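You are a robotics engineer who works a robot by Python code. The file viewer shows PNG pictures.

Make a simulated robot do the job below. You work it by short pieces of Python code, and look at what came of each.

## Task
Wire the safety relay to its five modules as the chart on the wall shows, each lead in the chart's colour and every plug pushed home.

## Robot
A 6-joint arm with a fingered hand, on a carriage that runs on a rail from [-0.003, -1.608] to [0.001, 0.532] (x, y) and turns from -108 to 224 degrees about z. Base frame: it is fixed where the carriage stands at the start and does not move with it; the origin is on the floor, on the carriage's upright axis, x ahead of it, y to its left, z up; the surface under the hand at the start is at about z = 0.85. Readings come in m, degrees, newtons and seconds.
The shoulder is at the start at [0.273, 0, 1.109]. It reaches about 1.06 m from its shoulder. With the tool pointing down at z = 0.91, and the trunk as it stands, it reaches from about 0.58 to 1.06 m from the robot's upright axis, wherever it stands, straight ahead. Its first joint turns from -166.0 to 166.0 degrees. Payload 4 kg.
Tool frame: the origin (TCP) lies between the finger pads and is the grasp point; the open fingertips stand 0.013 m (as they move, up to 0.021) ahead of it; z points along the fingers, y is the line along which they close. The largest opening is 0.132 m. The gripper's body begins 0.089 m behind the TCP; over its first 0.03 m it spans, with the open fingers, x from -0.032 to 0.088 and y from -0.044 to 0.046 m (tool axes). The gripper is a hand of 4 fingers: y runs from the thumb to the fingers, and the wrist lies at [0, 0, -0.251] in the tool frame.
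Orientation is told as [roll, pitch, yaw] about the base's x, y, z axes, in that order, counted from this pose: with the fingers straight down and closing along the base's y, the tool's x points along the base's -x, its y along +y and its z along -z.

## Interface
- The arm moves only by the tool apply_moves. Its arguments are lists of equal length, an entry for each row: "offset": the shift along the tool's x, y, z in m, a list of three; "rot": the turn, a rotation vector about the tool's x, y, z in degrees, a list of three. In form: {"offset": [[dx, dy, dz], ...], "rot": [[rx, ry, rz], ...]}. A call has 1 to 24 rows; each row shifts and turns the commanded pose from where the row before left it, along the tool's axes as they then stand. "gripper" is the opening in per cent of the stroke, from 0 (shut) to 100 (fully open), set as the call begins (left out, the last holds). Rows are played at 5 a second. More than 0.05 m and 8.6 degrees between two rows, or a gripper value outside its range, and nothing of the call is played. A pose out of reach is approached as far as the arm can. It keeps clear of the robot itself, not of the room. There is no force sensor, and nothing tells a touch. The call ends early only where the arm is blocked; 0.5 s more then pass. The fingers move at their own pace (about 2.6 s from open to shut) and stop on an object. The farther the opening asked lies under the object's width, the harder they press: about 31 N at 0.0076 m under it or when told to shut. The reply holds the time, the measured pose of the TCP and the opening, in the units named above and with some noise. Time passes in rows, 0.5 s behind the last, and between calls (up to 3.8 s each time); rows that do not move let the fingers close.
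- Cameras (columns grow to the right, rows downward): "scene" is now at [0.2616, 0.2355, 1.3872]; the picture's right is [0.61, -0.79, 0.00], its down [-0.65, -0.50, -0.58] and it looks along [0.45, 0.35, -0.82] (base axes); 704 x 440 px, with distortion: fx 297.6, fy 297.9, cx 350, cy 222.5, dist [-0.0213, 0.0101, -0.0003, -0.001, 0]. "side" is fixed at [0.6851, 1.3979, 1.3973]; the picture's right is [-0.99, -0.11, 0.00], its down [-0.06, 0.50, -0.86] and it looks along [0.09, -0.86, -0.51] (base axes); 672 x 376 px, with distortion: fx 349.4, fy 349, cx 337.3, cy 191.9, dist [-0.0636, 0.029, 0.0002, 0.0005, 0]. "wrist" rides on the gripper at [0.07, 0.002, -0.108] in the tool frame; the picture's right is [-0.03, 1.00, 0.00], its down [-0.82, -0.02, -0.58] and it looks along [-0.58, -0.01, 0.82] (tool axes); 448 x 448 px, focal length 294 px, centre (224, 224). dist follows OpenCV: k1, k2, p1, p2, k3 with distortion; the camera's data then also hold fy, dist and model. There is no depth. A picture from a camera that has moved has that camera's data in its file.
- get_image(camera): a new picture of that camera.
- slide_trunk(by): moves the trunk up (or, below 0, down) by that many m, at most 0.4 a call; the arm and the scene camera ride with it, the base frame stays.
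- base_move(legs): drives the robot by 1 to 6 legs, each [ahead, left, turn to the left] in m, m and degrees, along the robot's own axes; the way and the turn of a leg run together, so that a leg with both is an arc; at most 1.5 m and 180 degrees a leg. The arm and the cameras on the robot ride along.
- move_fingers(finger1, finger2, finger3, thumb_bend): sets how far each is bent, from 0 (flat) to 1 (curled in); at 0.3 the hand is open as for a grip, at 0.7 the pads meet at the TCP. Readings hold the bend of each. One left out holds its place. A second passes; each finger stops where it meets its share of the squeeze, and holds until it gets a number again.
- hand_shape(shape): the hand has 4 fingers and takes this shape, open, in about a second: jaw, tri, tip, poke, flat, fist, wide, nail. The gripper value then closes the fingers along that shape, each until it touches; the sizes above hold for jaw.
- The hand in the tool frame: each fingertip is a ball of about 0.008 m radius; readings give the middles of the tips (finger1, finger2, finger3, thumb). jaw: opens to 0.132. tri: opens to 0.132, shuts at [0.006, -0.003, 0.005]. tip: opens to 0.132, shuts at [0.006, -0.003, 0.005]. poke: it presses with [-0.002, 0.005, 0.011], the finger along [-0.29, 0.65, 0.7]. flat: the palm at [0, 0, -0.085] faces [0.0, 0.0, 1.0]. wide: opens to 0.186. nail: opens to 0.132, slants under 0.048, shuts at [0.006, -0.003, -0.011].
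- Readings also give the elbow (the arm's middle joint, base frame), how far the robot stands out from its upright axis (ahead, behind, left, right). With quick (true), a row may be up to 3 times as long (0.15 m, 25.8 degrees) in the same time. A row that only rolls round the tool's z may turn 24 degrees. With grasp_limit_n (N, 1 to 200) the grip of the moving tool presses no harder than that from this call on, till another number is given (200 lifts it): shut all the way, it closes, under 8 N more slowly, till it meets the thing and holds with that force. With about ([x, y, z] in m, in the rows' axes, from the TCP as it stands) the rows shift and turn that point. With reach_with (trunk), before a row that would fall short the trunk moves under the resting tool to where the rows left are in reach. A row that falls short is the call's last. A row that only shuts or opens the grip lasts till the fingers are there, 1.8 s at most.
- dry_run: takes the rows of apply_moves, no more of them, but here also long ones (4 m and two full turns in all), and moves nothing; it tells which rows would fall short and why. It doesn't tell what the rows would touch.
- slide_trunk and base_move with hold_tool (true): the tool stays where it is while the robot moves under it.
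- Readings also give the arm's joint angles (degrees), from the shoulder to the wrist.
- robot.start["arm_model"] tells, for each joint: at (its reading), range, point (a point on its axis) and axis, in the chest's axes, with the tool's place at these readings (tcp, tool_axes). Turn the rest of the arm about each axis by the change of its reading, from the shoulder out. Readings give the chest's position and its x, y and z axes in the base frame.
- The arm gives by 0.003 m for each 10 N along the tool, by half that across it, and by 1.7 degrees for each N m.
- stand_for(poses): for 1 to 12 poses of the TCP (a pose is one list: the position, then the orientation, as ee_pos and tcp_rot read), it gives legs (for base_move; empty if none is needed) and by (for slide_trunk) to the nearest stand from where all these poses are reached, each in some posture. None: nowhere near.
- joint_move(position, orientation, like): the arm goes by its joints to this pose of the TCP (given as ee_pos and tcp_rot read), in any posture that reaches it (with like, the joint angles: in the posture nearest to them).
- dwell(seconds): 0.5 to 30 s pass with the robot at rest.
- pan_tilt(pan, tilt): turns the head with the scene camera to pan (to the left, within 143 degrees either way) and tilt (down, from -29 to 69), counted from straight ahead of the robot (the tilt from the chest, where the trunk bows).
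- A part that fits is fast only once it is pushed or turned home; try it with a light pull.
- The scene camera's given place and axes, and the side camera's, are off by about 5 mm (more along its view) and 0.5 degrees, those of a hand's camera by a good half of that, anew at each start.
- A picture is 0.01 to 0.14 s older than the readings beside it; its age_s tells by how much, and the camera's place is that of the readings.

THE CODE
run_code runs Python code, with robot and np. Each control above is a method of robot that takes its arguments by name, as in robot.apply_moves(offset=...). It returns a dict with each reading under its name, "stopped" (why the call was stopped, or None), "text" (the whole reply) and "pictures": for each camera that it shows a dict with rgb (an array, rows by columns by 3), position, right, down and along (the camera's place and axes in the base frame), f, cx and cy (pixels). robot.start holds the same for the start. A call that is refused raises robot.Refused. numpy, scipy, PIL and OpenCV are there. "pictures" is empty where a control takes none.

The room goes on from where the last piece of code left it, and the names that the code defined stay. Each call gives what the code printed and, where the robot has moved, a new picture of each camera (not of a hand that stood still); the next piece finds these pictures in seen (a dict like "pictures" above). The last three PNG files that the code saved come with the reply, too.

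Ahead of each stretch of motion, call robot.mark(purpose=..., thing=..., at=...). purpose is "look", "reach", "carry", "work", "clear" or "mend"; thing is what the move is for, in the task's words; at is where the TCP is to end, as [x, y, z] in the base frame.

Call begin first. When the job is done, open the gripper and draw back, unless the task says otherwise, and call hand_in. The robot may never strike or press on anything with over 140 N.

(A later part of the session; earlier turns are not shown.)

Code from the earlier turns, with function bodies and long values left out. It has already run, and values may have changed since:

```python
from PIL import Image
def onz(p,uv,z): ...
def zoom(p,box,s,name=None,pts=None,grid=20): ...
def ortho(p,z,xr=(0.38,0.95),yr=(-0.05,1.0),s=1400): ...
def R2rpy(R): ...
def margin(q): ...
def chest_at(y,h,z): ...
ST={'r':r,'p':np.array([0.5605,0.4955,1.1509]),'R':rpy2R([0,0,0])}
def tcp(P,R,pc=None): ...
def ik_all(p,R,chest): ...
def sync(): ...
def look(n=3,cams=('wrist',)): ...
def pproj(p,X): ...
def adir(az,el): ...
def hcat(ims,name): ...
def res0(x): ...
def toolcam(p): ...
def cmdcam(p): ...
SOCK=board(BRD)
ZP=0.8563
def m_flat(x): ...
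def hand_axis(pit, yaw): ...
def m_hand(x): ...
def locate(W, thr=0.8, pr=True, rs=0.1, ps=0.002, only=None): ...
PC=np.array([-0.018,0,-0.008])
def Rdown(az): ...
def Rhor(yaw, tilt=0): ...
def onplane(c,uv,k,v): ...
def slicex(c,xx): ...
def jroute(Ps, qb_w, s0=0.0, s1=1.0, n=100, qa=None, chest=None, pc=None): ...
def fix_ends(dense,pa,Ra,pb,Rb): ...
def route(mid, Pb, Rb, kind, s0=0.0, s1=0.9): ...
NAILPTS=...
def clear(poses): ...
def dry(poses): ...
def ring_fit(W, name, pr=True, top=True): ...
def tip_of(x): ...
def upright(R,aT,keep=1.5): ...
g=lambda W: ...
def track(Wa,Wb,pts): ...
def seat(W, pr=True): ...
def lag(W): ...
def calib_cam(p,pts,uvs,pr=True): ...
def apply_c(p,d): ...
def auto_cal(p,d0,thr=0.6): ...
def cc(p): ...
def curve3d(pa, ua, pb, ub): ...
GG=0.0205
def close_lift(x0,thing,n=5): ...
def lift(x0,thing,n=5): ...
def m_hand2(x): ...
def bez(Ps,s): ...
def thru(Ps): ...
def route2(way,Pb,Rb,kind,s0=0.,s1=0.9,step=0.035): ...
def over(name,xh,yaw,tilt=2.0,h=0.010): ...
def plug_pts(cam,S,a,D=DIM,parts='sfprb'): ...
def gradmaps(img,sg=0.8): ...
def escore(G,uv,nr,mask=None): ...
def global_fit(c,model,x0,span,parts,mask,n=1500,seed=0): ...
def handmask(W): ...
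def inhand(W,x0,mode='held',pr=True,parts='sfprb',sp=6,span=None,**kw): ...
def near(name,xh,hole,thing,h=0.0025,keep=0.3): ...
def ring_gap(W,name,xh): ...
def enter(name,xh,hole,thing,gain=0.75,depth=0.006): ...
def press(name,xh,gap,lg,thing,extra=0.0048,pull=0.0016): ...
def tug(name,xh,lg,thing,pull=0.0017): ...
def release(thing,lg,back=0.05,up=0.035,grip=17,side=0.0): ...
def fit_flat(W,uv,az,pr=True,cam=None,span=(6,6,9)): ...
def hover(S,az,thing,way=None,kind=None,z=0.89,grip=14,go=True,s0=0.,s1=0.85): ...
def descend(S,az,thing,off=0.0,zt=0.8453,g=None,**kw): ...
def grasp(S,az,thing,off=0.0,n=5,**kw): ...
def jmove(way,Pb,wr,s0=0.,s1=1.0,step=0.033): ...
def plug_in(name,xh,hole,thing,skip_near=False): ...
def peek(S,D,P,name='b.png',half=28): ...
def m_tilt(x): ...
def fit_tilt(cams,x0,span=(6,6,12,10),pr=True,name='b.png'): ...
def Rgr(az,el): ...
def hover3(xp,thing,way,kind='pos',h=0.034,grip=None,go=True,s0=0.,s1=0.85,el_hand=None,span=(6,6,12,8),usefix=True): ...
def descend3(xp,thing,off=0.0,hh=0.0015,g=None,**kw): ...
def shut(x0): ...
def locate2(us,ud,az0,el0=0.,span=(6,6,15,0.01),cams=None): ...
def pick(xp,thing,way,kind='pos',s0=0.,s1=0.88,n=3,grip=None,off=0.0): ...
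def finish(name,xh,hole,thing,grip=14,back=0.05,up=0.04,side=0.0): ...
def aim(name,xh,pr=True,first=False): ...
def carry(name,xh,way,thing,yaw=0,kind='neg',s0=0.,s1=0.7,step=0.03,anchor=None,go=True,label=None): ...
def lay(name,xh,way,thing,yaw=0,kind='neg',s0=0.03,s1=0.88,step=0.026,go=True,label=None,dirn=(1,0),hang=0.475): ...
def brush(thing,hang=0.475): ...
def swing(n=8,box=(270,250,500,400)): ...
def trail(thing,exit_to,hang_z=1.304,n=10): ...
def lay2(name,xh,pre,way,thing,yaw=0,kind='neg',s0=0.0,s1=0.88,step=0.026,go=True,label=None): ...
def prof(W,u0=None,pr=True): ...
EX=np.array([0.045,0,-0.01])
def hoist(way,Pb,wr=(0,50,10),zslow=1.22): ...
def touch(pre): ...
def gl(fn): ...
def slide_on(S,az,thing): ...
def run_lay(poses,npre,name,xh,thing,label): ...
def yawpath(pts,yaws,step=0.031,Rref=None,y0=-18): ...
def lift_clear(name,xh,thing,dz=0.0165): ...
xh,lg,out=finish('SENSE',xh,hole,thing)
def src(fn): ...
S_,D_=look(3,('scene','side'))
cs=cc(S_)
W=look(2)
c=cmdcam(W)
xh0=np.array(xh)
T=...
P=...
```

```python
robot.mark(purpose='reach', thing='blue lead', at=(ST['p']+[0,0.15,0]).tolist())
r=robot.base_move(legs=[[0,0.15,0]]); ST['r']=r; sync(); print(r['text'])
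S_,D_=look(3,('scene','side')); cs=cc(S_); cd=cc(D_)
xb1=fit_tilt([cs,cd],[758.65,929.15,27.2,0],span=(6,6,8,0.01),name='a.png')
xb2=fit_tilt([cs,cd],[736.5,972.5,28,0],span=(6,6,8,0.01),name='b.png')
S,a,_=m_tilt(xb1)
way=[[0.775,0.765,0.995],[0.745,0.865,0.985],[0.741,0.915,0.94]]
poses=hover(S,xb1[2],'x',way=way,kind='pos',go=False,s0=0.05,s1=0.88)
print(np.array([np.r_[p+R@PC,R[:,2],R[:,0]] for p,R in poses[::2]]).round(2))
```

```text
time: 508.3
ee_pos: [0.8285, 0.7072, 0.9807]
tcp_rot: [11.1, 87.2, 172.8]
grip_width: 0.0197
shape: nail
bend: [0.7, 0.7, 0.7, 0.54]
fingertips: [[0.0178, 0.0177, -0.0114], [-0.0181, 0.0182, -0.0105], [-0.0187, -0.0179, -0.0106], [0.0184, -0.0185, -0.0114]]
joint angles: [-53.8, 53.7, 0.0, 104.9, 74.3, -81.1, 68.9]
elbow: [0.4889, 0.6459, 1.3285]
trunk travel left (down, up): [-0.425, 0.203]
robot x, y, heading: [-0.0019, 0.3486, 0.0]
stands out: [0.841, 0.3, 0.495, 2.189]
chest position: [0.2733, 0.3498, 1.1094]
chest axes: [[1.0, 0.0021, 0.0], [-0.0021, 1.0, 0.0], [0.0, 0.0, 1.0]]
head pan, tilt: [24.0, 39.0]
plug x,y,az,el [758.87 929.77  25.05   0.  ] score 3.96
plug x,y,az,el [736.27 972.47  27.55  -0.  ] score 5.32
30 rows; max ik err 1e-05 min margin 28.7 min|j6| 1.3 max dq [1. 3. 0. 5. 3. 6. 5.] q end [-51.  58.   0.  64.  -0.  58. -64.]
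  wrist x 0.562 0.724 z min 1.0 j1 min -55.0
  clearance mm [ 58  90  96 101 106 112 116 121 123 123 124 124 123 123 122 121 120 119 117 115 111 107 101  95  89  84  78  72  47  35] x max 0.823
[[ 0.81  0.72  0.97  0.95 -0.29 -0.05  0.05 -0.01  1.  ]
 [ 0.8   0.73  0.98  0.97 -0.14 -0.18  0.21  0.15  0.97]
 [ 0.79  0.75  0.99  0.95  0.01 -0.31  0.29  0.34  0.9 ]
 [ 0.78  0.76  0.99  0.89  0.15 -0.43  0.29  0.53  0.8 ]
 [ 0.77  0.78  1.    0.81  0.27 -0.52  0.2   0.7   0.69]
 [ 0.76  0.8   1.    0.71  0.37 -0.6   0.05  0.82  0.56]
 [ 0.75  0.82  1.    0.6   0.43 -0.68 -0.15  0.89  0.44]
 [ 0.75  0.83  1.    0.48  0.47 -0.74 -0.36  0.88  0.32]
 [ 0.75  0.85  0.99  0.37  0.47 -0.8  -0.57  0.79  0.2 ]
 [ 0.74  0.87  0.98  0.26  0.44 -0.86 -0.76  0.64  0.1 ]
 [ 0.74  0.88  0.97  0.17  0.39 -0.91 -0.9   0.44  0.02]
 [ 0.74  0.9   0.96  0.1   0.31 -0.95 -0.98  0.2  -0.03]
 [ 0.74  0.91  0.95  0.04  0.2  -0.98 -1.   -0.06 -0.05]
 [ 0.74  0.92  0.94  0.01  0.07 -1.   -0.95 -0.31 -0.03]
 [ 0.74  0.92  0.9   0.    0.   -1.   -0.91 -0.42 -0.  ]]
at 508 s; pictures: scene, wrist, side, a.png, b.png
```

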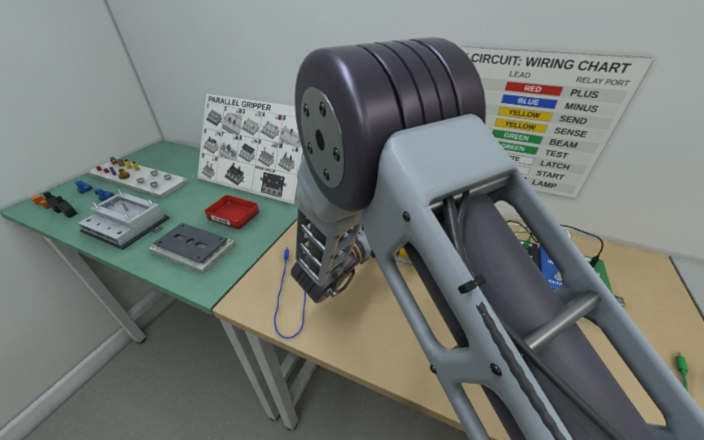

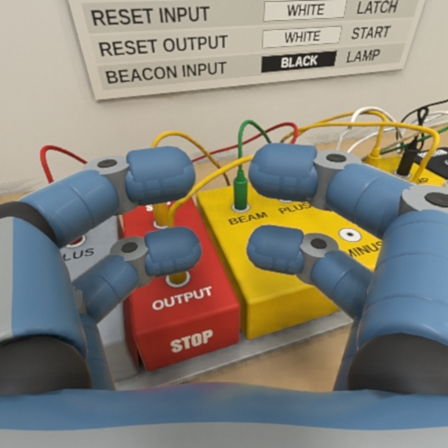

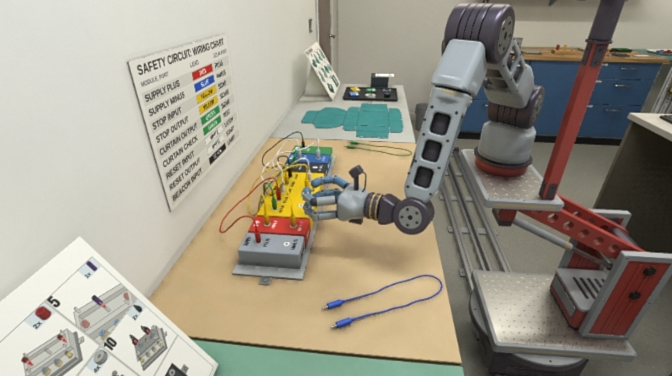

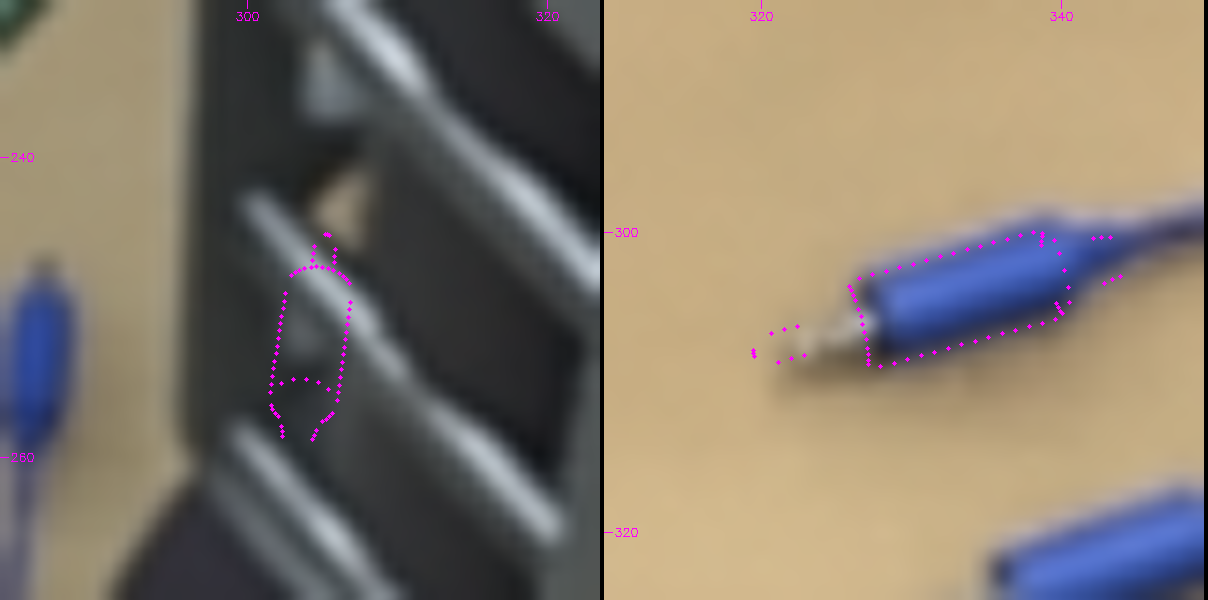

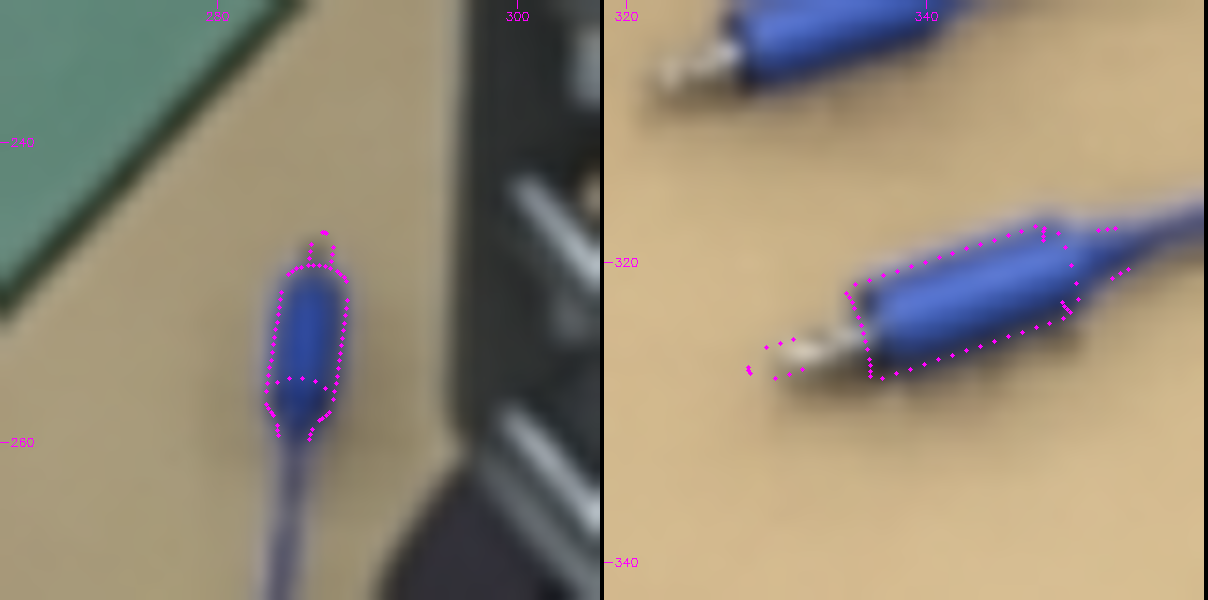

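```python
xb1=np.array([758.65,929.15,27.2,0])
W,xh,ok=pick(xb1,'blue lead, first plug',way=way,s0=0.05,s1=0.88,grip=13)
print(xh,ok)
```

```text
30 rows; max ik err 1e-05 min margin 28.7 min|j6| 1.2 max dq [1. 3. 0. 5. 3. 6. 5.] q end [-51.  58.   0.  64.  -0.  58. -66.]
  wrist x 0.562 0.725 z min 1.0 j1 min -55.0
  clearance mm [ 58  90  96 101 106 112 117 121 122 123 123 123 123 123 122 121 120 119 118 115 112 106 101  95  89  84  78  72  47  35] x max 0.823
t 515.1 stopped None pos [0.7251 0.9131 0.8803] err mm [ 0.7  1.5 -1.7] rot err [-0.05  0.09 -0.  ] w 0.0168 bend [0.7, 0.71, 0.7, 0.55]
   tips [[0.0187, 0.0167, -0.0112], [-0.0184, 0.0161, -0.0108], [-0.0178, -0.0168, -0.0106], [0.0179, -0.016, -0.0114]] q [-51.1, 58.2, 0.0, 63.9, 0.0, 57.9, -66.0] chest [0.2738, 0.3518, 1.1093]
flat [756.37 929.16  28.78] rms 0.35 score 3.85
t 516.4 stopped None pos [0.7242 0.9109 0.8457] err mm [1.6 0.3 0.4] rot err [-0.05  0.09  0.02] w 0.0168 bend [0.71, 0.71, 0.7, 0.55]
   tips [[0.0187, 0.0167, -0.0112], [-0.0184, 0.0161, -0.0108], [-0.0178, -0.0168, -0.0106], [0.0179, -0.016, -0.0114]] q [-51.0, 60.7, 0.0, 64.4, 0.0, 54.9, -67.5] chest [0.2737, 0.3518, 1.1093]
lag mm [2.1 1.3 1. ]
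in hand g,y,h,pitch,yaw,r [ 18.97   1.05  -1.27 -90.06   0.13   5.83] rms 0.44 score 3.52 tip [-50.97   1.13  -9.31]
t 517.9 stopped None pos [0.7241 0.9113 0.8461] err mm [1.5 0.7 0.8] rot err [-0.05  0.09  0.02] w 0.0044 bend [0.75, 0.72, 0.72, 0.61]
   tips [[0.0183, 0.0068, -0.0109], [-0.018, 0.0136, -0.0115], [-0.0173, -0.014, -0.0108], [0.0176, -0.0081, -0.0108]] q [-51.0, 60.8, 0.0, 64.2, 0.0, 55.1, -67.5] chest [0.2737, 0.3518, 1.1093]
waited; gap was 27.6
in hand g,y,h,pitch,yaw,r [ 18.87  -0.12  -1.27 -90.35   1.62   5.65] rms 0.26 score 2.85 tip [-50.85   0.81  -9.47]
front gap 23.3 [[0.0179, 0.0072, -0.0112], [-0.0182, 0.0112, -0.0118], [-0.0182, -0.0121, -0.0102], [0.0176, -0.0081, -0.0108]]
t 519.6 stopped None pos [0.7232 0.9117 0.8697] err mm [0.6 1.1 0.4] rot err [0.   0.   0.02] w 0.0034 bend [0.75, 0.73, 0.73, 0.86]
   tips [[0.0179, 0.0072, -0.0112], [-0.0181, 0.0118, -0.0107], [-0.0182, -0.0121, -0.0102], [0.0176, -0.0081, -0.0108]] q [-51.1, 58.8, 0.0, 64.7, 0.0, 56.6, -67.5] chest [0.2738, 0.3518, 1.1093]
in hand g,y,h,pitch,yaw,r [ 18.46  -0.1   -1.26 -88.9    1.54   5.73] rms 0.38 score 3.26 tip [-50.47   0.77  -8.64]
front gap 23.9
held
[ 18.4598  -0.0972  -1.2599 -88.9034   1.5382   5.7337] True
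at 520 s; pictures: scene, wrist, side, b.png, a.png
```

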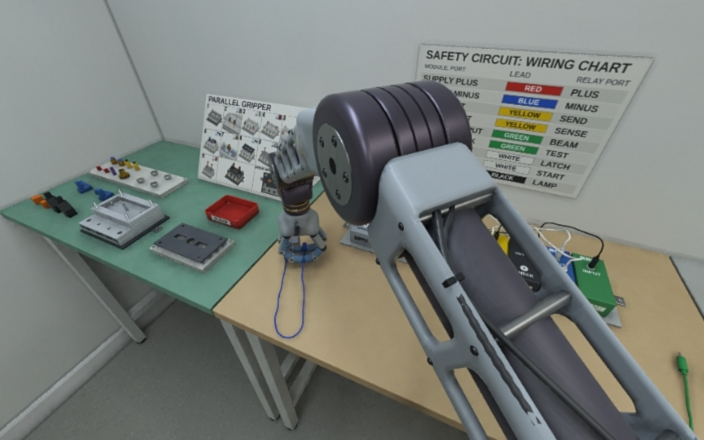

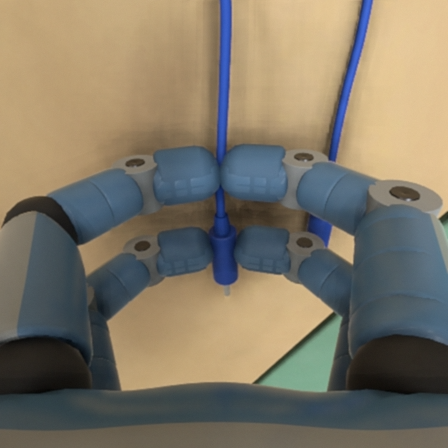

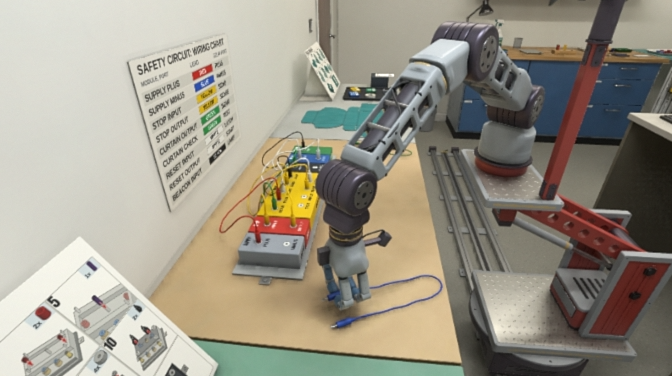

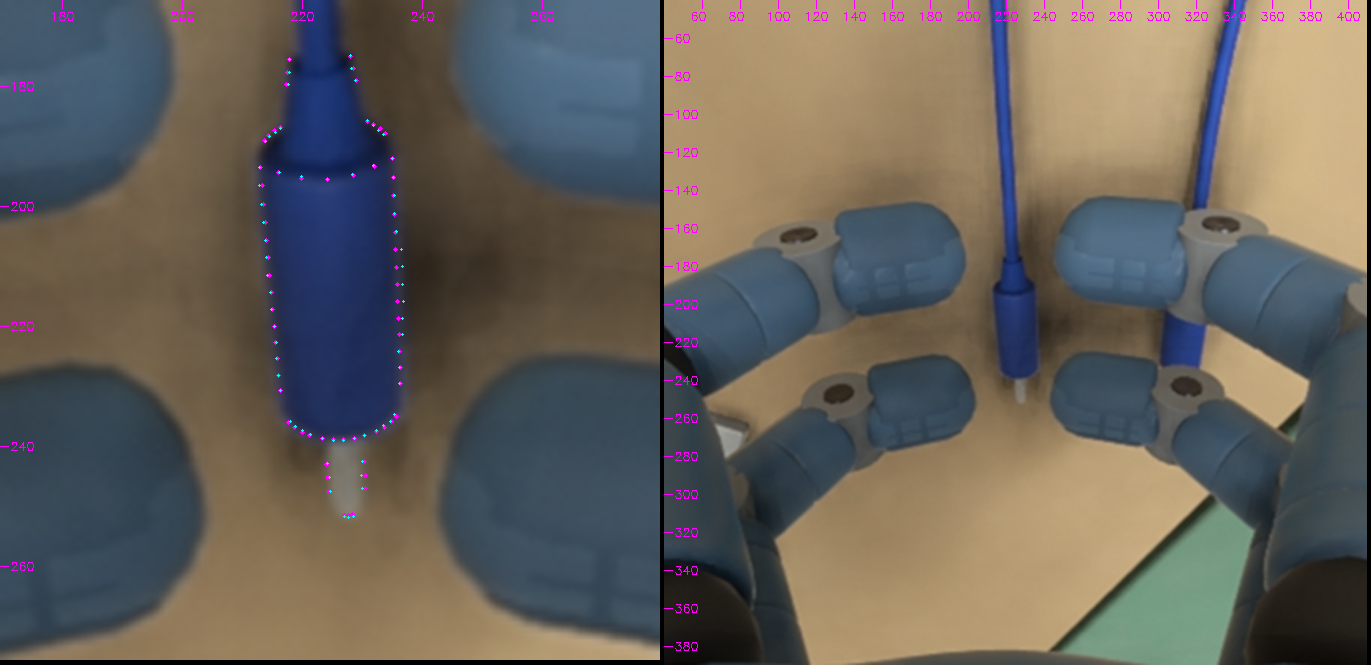

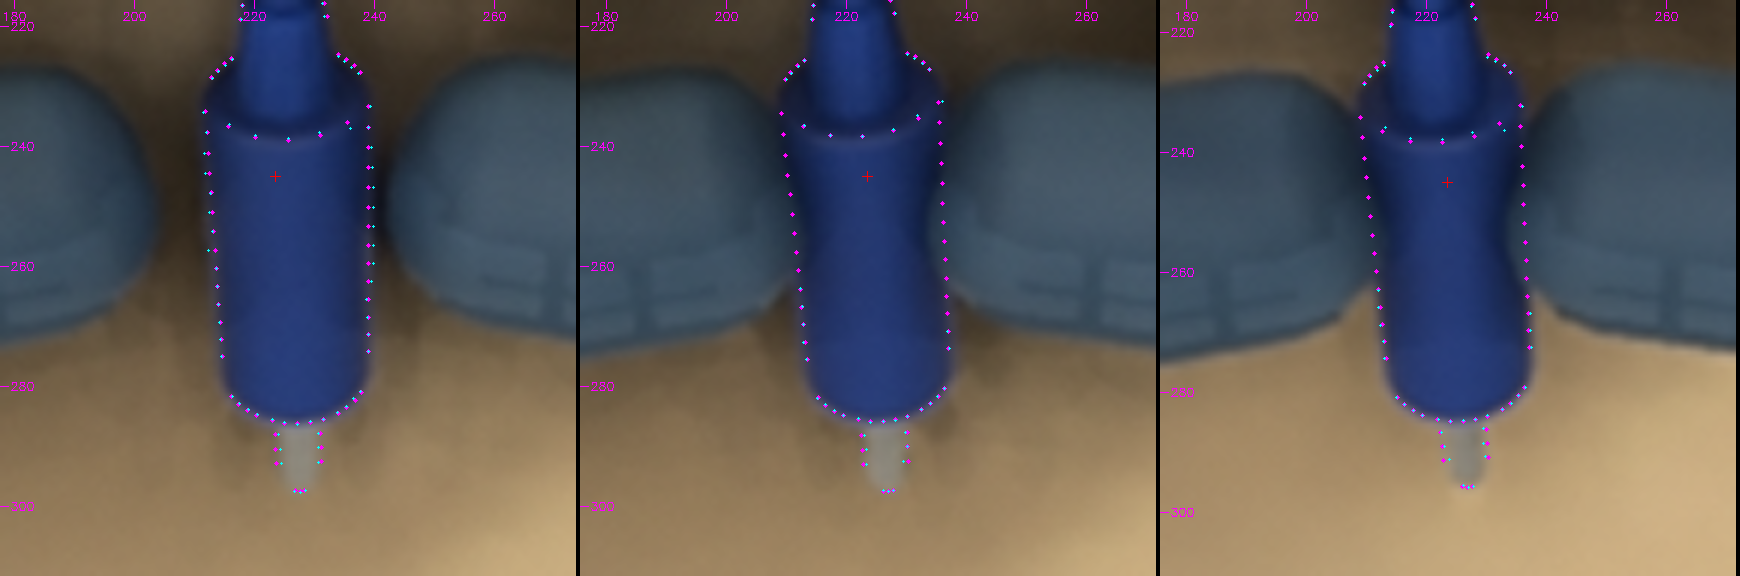

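```python
way=[[0.742,0.905,0.925],[0.757,0.865,0.972],[0.80,0.82,0.992],[0.848,0.802,0.982]]
poses=carry('sup_minus',xh,way,'x',yaw=0,s0=0.06,s1=0.85,go=False)
print(np.array([np.r_[p+R@PC,p+R@EX,R[:,0]] for p,R in poses[::2]]).round(2))
```

```text
29 rows; max ik err 1e-05 min margin 34.9 min|j6| 1.1 max dq [1. 3. 0. 4. 2. 5. 6.] q end [-51.  57.   0.  98.  56. -71.  71.]
  wrist x 0.6 0.722 z min 0.979 j1 min -53.0
  clearance mm [ 35  43  49  54  61  67  74  80  87  91  94  97  99 102 104 106 109 111 113 115 115  88  86  56  52  47  36  16   7] x max 0.878
[[-51.  57.   0.  66.  -0.  56. -68.]
 [-49.  50.   0.  78.   6.  42. -52.]
 [-48.  44.   0.  89.  13.  28. -37.]
 [-48.  39.   0.  97.  19.  13. -21.]
 [-48.  36.   0. 104.  26.  -1.  -6.]
 [-49.  35.   0. 110.  33. -16.  10.]
 [-50.  36.   0. 112.  40. -31.  26.]
 [-51.  40.   0. 111.  47. -46.  43.]
 [-52.  47.   0. 106.  54. -62.  60.]
 [-52.  56.   0.  99.  56. -71.  71.]]
[[ 0.74  0.92  0.89  0.68  0.89  0.89 -0.88 -0.48 -0.01]
 [ 0.74  0.91  0.91  0.68  0.9   0.91 -0.97 -0.25 -0.07]
 [ 0.74  0.91  0.92  0.68  0.91  0.92 -1.    0.01 -0.09]
 [ 0.74  0.9   0.94  0.68  0.91  0.94 -0.96  0.27 -0.06]
 [ 0.75  0.89  0.95  0.69  0.92  0.95 -0.86  0.51 -0.  ]
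 [ 0.75  0.88  0.96  0.71  0.92  0.97 -0.71  0.7   0.09]
 [ 0.76  0.86  0.97  0.72  0.92  0.99 -0.52  0.82  0.22]
 [ 0.77  0.85  0.98  0.74  0.91  1.   -0.32  0.88  0.35]
 [ 0.78  0.84  0.99  0.77  0.89  1.02 -0.12  0.86  0.5 ]
 [ 0.79  0.83  0.99  0.79  0.87  1.03  0.05  0.76  0.65]
 [ 0.8   0.82  0.99  0.81  0.85  1.04  0.16  0.6   0.78]
 [ 0.82  0.81  0.99  0.83  0.83  1.05  0.21  0.39  0.9 ]
 [ 0.84  0.8   0.99  0.85  0.81  1.05  0.17  0.17  0.97]
 [ 0.86  0.8   0.97  0.86  0.8   1.04  0.07 -0.02  1.  ]
 [ 0.87  0.8   0.94  0.87  0.8   1.01  0.07 -0.02  1.  ]]
at 520 s; pictures: none, as the robot has not moved
```

```python
W,xh,hole=carry('sup_minus',xh,way,'blue lead, first plug',yaw=0,s0=0.06,s1=0.85,label='SUPPLY MINUS')
D=look(2,('side',)); zoom(D,(200,130,460,350),4,'b.png')
```

```text
29 rows; max ik err 1e-05 min margin 34.9 min|j6| 1.1 max dq [1. 3. 0. 4. 2. 5. 6.] q end [-51.  57.   0.  98.  56. -71.  71.]
  wrist x 0.6 0.722 z min 0.979 j1 min -53.0
  clearance mm [ 35  43  49  54  61  67  74  80  87  91  94  97  99 102 104 106 109 111 113 115 115  88  86  56  52  47  36  16   7] x max 0.878
t 526.5 stopped None pos [0.8803 0.7996 0.9609] err mm [ 1.5  0.2 -0. ] rot err [-0.03 -0.04 -0.19] w 0.0011 bend [0.76, 0.74, 0.73, 0.86]
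   tips [[0.0189, 0.0053, -0.0109], [-0.0177, 0.0101, -0.0121], [-0.0176, -0.0105, -0.012], [0.0179, -0.0053, -0.0122]] q [-51.4, 57.6, 0.0, 97.6, 55.9, -71.2, 70.7] chest [0.2738, 0.3518, 1.1093]
lag mm [ 2.   0.4 -0. ]
in hand g,y,h,pitch,yaw,r [ 18.24  -0.2   -1.26 -87.31   0.48   5.73] rms 0.41 score 3.08 tip [-50.27   0.07  -7.75]
hole [0.8659 0.7992 0.8996] vs board [-0.5 -0.6 -2.6] ring by size z 0.8995 hole-tip mm [ -1.45  -1.08 -11.75] axis [-0.026  0.012 -1.   ]
at 527 s; pictures: scene, wrist, side, a.png, b.png
```

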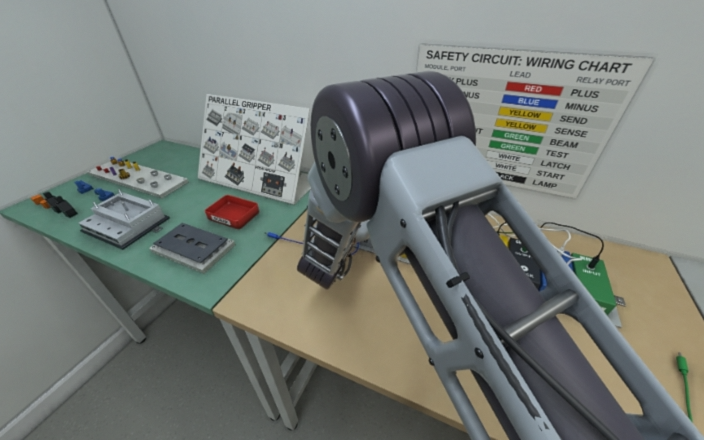

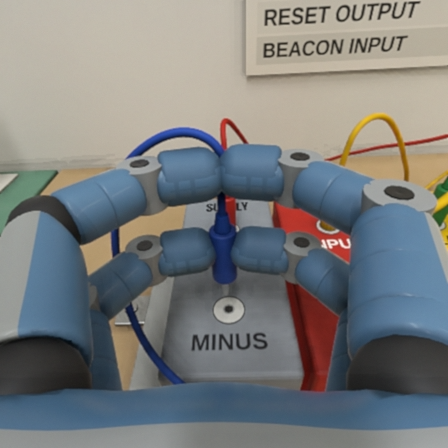

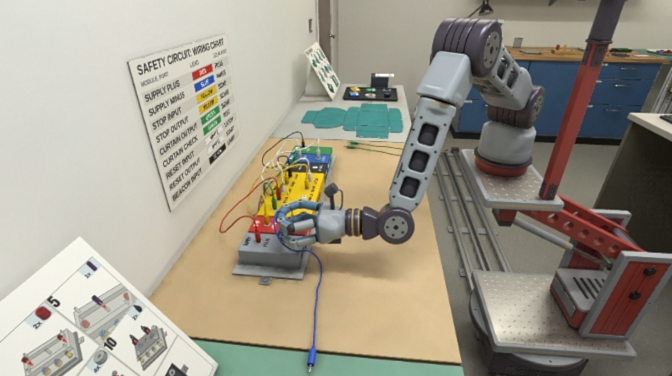

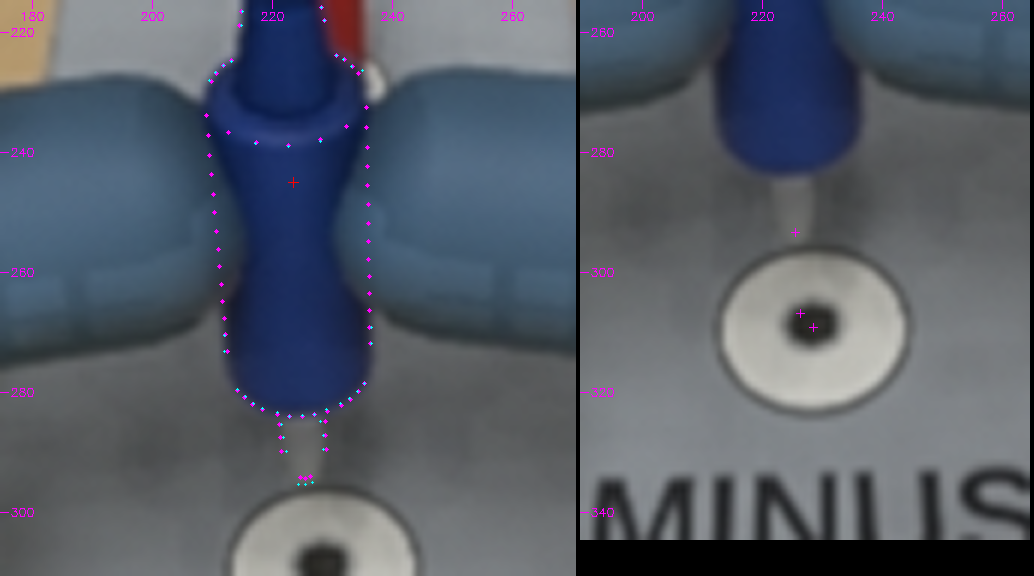

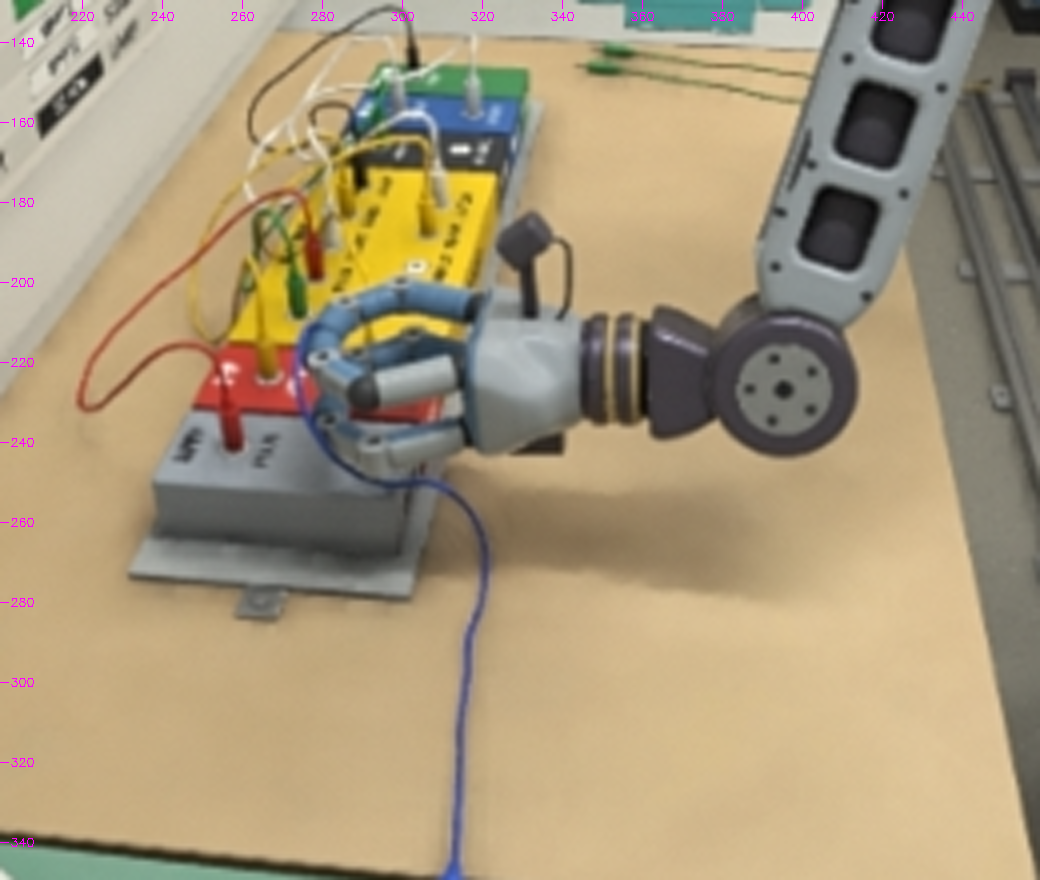

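```python
tug.__defaults__=(0.0014,)
xh,lg,out=finish('sup_minus',xh,hole,'blue lead, first plug',grip=14)
```

```text
t 527.5 stopped None pos [0.8777 0.8002 0.9518] err mm [ 1.4  1.3 -0.1] rot err [ 0.19  0.14 -0.29] w 0.0011 bend [0.76, 0.74, 0.73, 0.86]
   tips [[0.0189, 0.0053, -0.0109], [-0.0177, 0.0101, -0.0121], [-0.0176, -0.0105, -0.012], [0.0179, -0.0053, -0.0122]] q [-51.7, 58.9, 0.0, 97.4, 55.4, -72.7, 71.3] chest [0.2738, 0.3518, 1.1092]
lag mm [1.7 1.2 0.2]
in hand g,y,h,pitch,yaw,r [ 18.22  -0.23  -1.26 -87.45   0.43   5.74] rms 0.48 score 3.02 tip [-50.25   0.01  -7.82]
hole [0.8661 0.7988 0.8996] vs board [-0.4 -1.  -2.6] ring by size z 0.8993 hole-tip mm [ 0.24 -0.5  -2.52] axis [-0.008  0.001 -1.   ]
t 528.7 stopped None pos [0.8781 0.8001 0.9438] err mm [1.6 1.6 0.4] rot err [ 0.17  0.15 -0.39] w 0.0011 bend [0.76, 0.74, 0.73, 0.86]
   tips [[0.0189, 0.0053, -0.0109], [-0.0177, 0.0101, -0.0121], [-0.0176, -0.0105, -0.012], [0.0179, -0.0053, -0.0122]] q [-51.6, 59.9, 0.0, 96.9, 55.3, -72.9, 71.7] chest [0.2737, 0.3518, 1.1093]
lag mm [2.2 1.6 0.7]
in hand g,y,h,pitch,yaw,r [ 18.18  -0.15  -1.26 -88.63   1.21   5.77] rms 0.23 score 3.03 tip [-50.2    0.53  -8.49]
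gap shoulder-ring mm 7.8 side 0.0 score 29.7
t 530.3 stopped None pos [0.8772 0.799  0.9355] err mm [0.7 0.5 4.2] rot err [ 0.37  0.1  -0.19] w 0.0001 bend [0.76, 0.74, 0.74, 0.86]
   tips [[0.0179, 0.006, -0.0111], [-0.018, 0.0109, -0.0115], [-0.0176, -0.0105, -0.012], [0.0177, -0.0062, -0.011]] q [-51.7, 60.9, 0.0, 96.4, 55.2, -73.4, 72.3] chest [0.2734, 0.3516, 1.1094]
lag mm [0.9 1.2 5.2]
in hand g,y,h,pitch,yaw,r [ 18.12   0.08  -1.25 -87.43   1.07   5.9 ] rms 0.37 score 3.49 tip [-50.13   0.68  -7.81]
gap shoulder-ring mm 0.2 side 0.0 score 24.5
t 531.1 stopped None pos [0.8771 0.799  0.9357] err mm [ 0.6  0.5 -2.2] rot err [ 0.16  0.15 -0.18] w 0.0001 bend [0.76, 0.74, 0.74, 0.86]
   tips [[0.0179, 0.006, -0.0111], [-0.018, 0.0095, -0.0114], [-0.0176, -0.0105, -0.012], [0.0177, -0.0062, -0.011]] q [-51.7, 60.7, 0.0, 96.7, 55.2, -73.3, 72.2] chest [0.2739, 0.3519, 1.1092]
lag mm [ 1.1  1.1 -1.7]
in hand g,y,h,pitch,yaw,r [ 18.31   0.03  -1.25 -86.96   1.03   5.89] rms 0.33 score 3.43 tip [-50.33   0.61  -7.54]
gap shoulder-ring mm 0.0 side 0.0 score 25.2
HOME
in hand g,y,h,pitch,yaw,r [ 18.31   0.03  -1.25 -87.04   1.02   5.88] rms 0.34 score 3.45 tip [-50.32   0.61  -7.58]
gap shoulder-ring mm 0.0 side 0.0 score 25.2
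t 533.1 stopped None pos [0.8275 0.7974 0.9766] err mm [ 1.  -1.1  0.4] rot err [-0.16 -0.1  -0.08] w 0.0193 bend [0.7, 0.7, 0.7, 0.55]
   tips [[0.0186, 0.0178, -0.0109], [-0.0184, 0.0183, -0.011], [-0.0177, -0.0168, -0.0107], [0.0178, -0.0166, -0.0112]] q [-55.8, 54.1, 0.0, 104.6, 58.7, -75.5, 72.2] chest [0.2738, 0.3518, 1.1092]
at 533 s; pictures: scene, wrist, side, c.png, a.png
```

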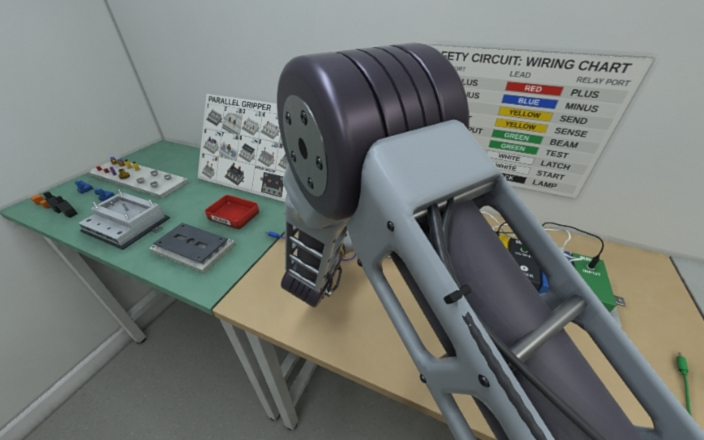

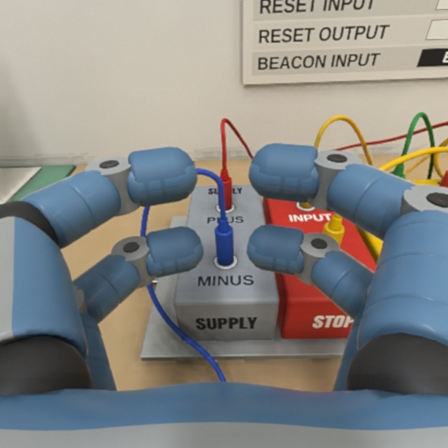

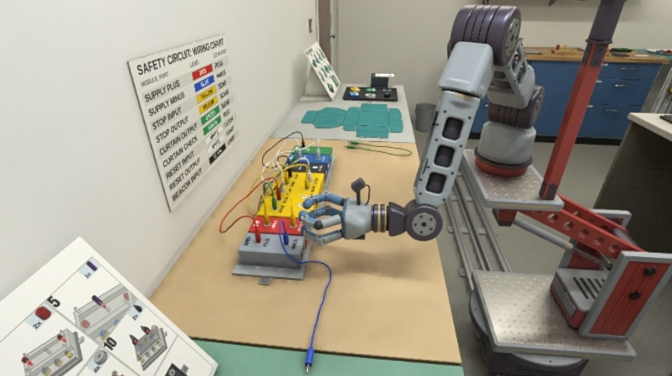

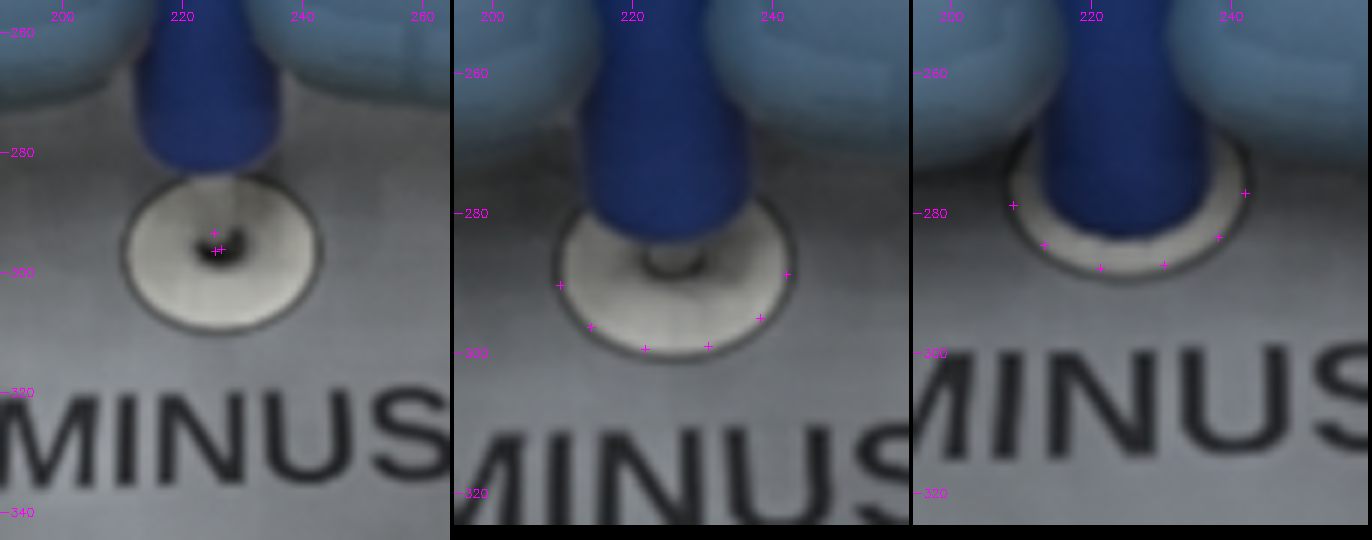

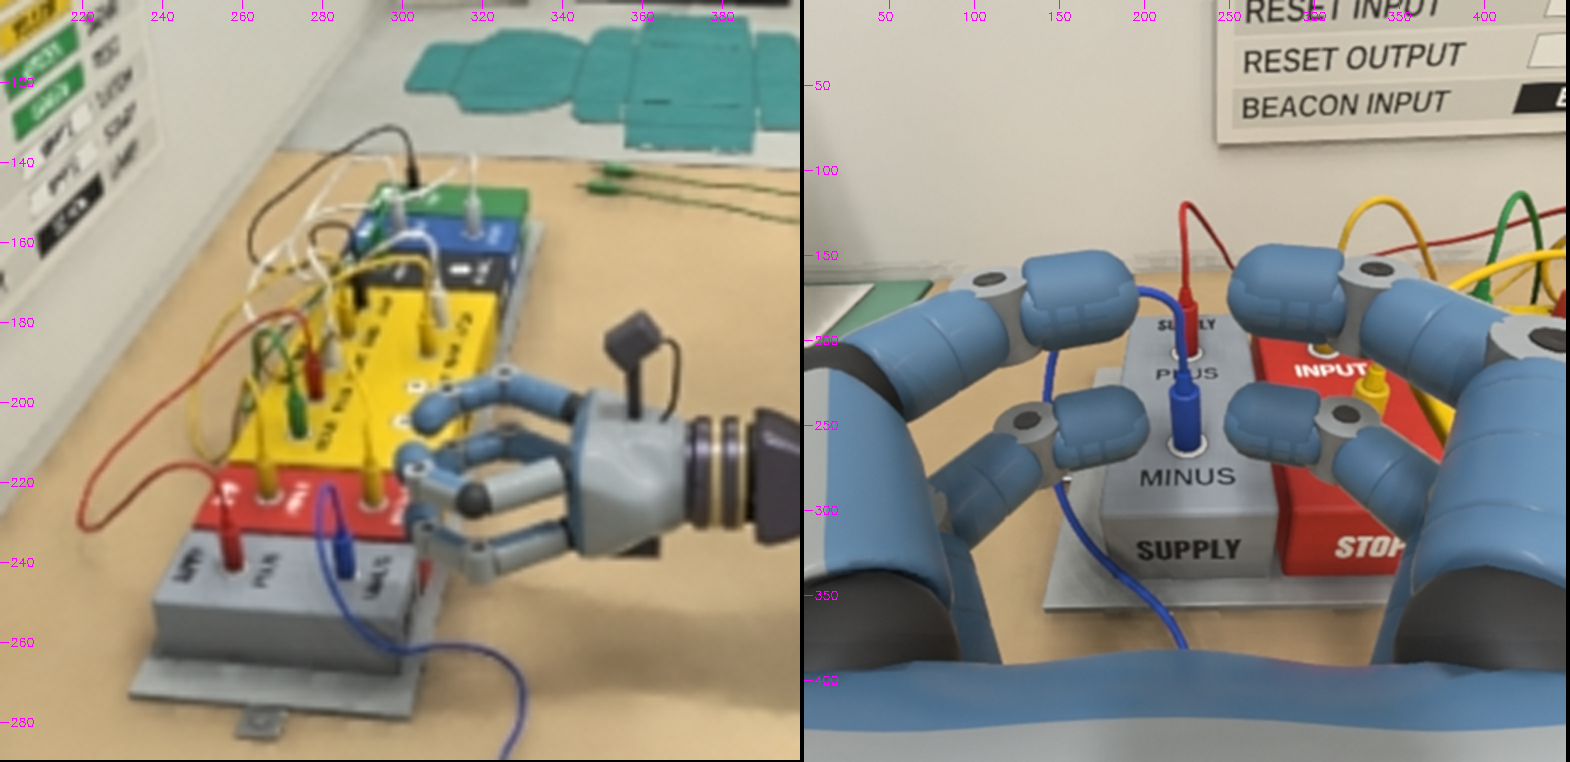

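```python
S_,D_=look(4,('scene','side')); cs=cc(S_); cd=cc(D_)
hcat([zoom(cs,(245,210,305,260),12,grid=10),zoom(cd,(285,326,345,376),12,grid=10)],'a.png')
P=onz(cd,np.array([309.,362.]),ZP)[0]; print(P)
xb2=fit_tilt([cs,cd],[P[0]*1e3,P[1]*1e3,80,0],span=(8,8,15,0.01),name='b.png')
Image.fromarray(ortho(cd,0.853,xr=(0.62,0.98),yr=(0.74,1.12),s=2400)).save('c.png')
```

```text
[0.7718 1.053  0.8563]
plug x,y,az,el [ 772.7  1057.03   92.35    0.  ] score 4.66
at 533 s; pictures: a.png, b.png, c.png
```

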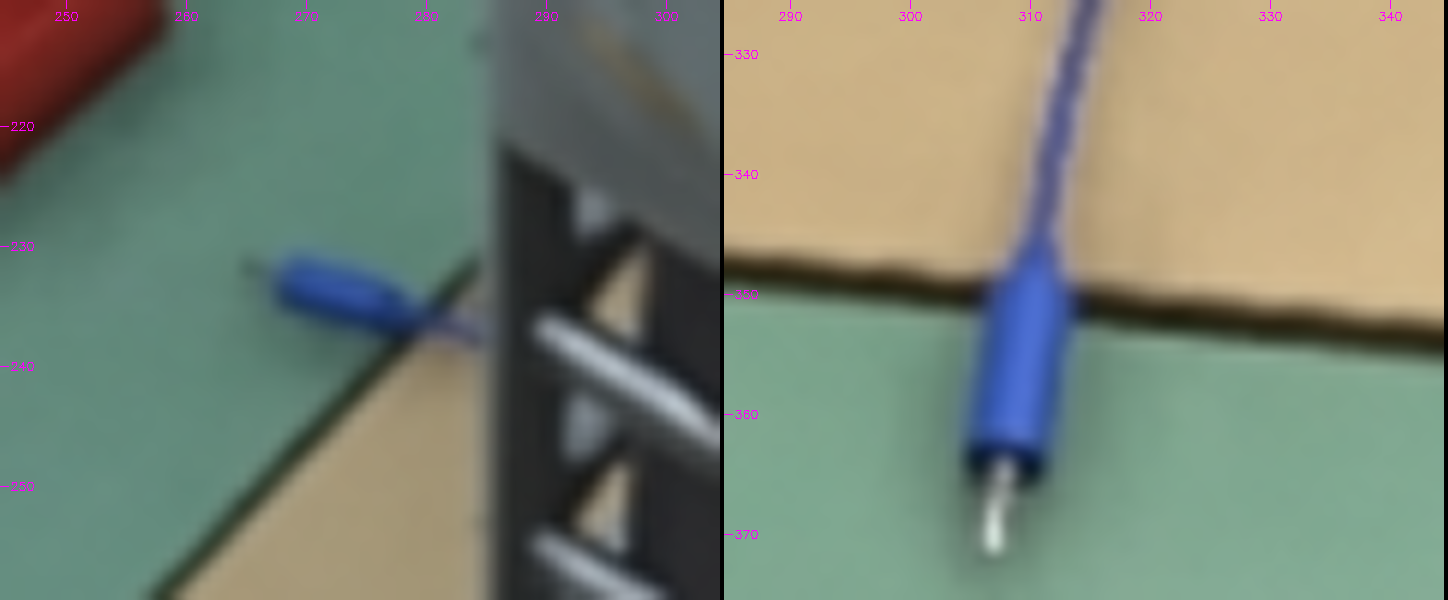

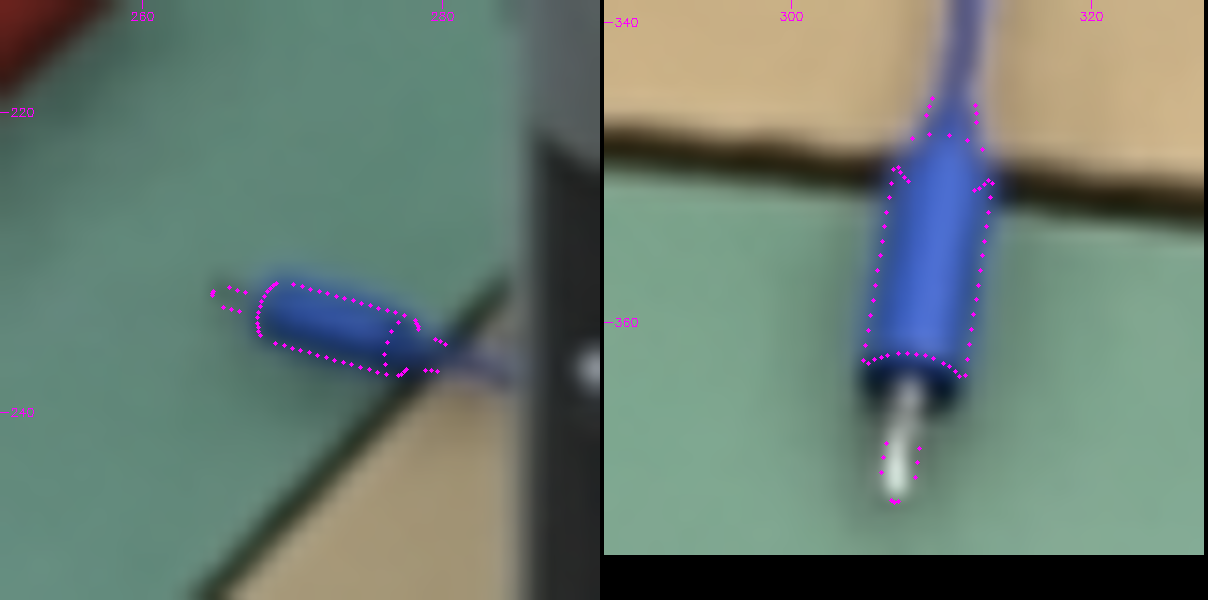

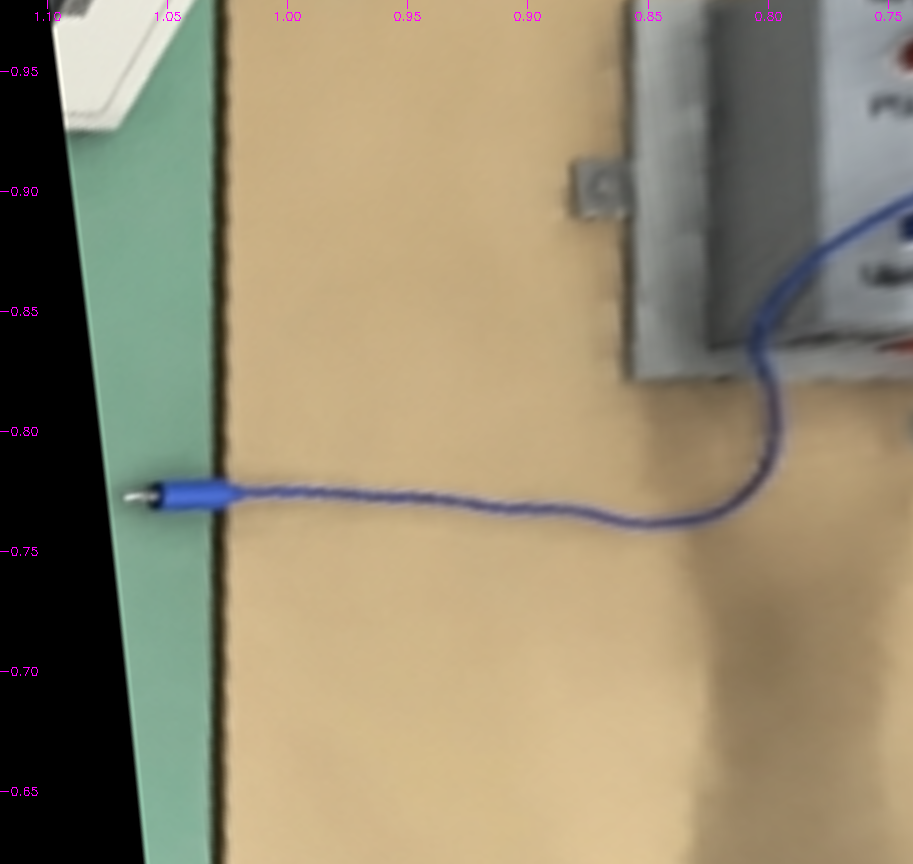

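```python
print('tray corners',onz(cs,np.array([[205.,211],[235,227],[258,207],[228,196]]),0.87).round(3))
print('card foot',onz(cs,np.array([[297.,204],[199,178]]),0.85).round(3))
S,a,_=m_tilt(xb2)
T['b2']=(np.r_[(S-GG*a)[:2],0.853],Rdown(xb2[2]))
for y in (0.44,0.48):
    ch=chest_at(y,0,1.109); print('carriage',y)
    for k in ('b2','MINUS-18','TEST-18','cur_check0','cur_check-10','g1','over'):
        P,R=T[k]; s=ik_all(tcp(P,R),R,ch); print('  ',k,[(q.round(0).astype(int).tolist(),int(margin(q))) for q in s])
print(robot.stand_for(poses=[np.r_[tcp(*T[k]),R2rpy(T[k][1])].tolist() for k in ('b2','MINUS-18','TEST-18','cur_check0','g1','g2')])['text'])
```

```text
tray corners [[0.767 1.288 0.87 ]
 [0.744 1.151 0.87 ]
 [0.85  1.151 0.87 ]
 [0.86  1.281 0.87 ]]
card foot [[0.936 1.066 0.85 ]
 [0.933 1.491 0.85 ]]
carriage 0.44
   b2 [([-49, 69, 0, 47, 180, -64, 47], -15), ([-49, 69, 0, 47, 0, 64, -133], 38)]
   MINUS-18 [([-32, 56, 0, 122, -130, 89, -92], 25), ([-32, 56, 0, 122, 50, -89, 88], 25)]
   TEST-18 [([-37, 57, 0, 118, -125, 87, -95], 28), ([-37, 57, 0, 118, 55, -87, 85], 28)]
   cur_check0 [([5, 56, 0, 134, -5, -99, 89], 13), ([5, 56, 0, 134, 175, 99, -91], -11)]
   cur_check-10 [([-2, 56, 0, 133, 12, -99, 92], 13), ([-2, 56, 0, 133, -168, 99, -88], -3)]
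   g1 [([33, 45, 0, 101, 180, -35, 65], -15), ([33, 45, 0, 101, 0, 35, -115], 46)]
   over [([-28, 52, 0, 86, 54, -62, 58], 52), ([-28, 52, 0, 86, -126, 62, -122], 37)]
carriage 0.48
   b2 [([-47, 63, 0, 59, 180, -58, 45], -15), ([-47, 63, 0, 59, 0, 58, -135], 36)]
   MINUS-18 [([-27, 56, 0, 125, -135, 91, -89], 21), ([-27, 56, 0, 125, 45, -91, 91], 21)]
   TEST-18 [([-33, 56, 0, 121, -129, 89, -92], 25), ([-33, 56, 0, 121, 51, -88, 88], 25)]
   cur_check0 [([11, 56, 0, 133, -11, -98, 88], 14), ([11, 56, 0, 133, 169, 98, -92], -4)]
   cur_check-10 [([4, 56, 0, 133, 6, -99, 91], 13), ([4, 56, 0, 133, -174, 99, -89], -10)]
   g1 [([36, 47, 0, 96, 180, -37, 62], -15), ([36, 47, 0, 96, 0, 37, -118], 51)]
   over [([-24, 50, 0, 90, 50, -62, 61], 52), ([-24, 50, 0, 91, -130, 62, -119], 33)]
solution.py:74: UserWarning: Gimbal lock detected. Setting third angle to zero since it is not possible to uniquely determine all angles.
legs: [[0.0012, 0.1848, 0.0]]
by: -0.1
at 533 s; pictures: scene, wrist, side
```

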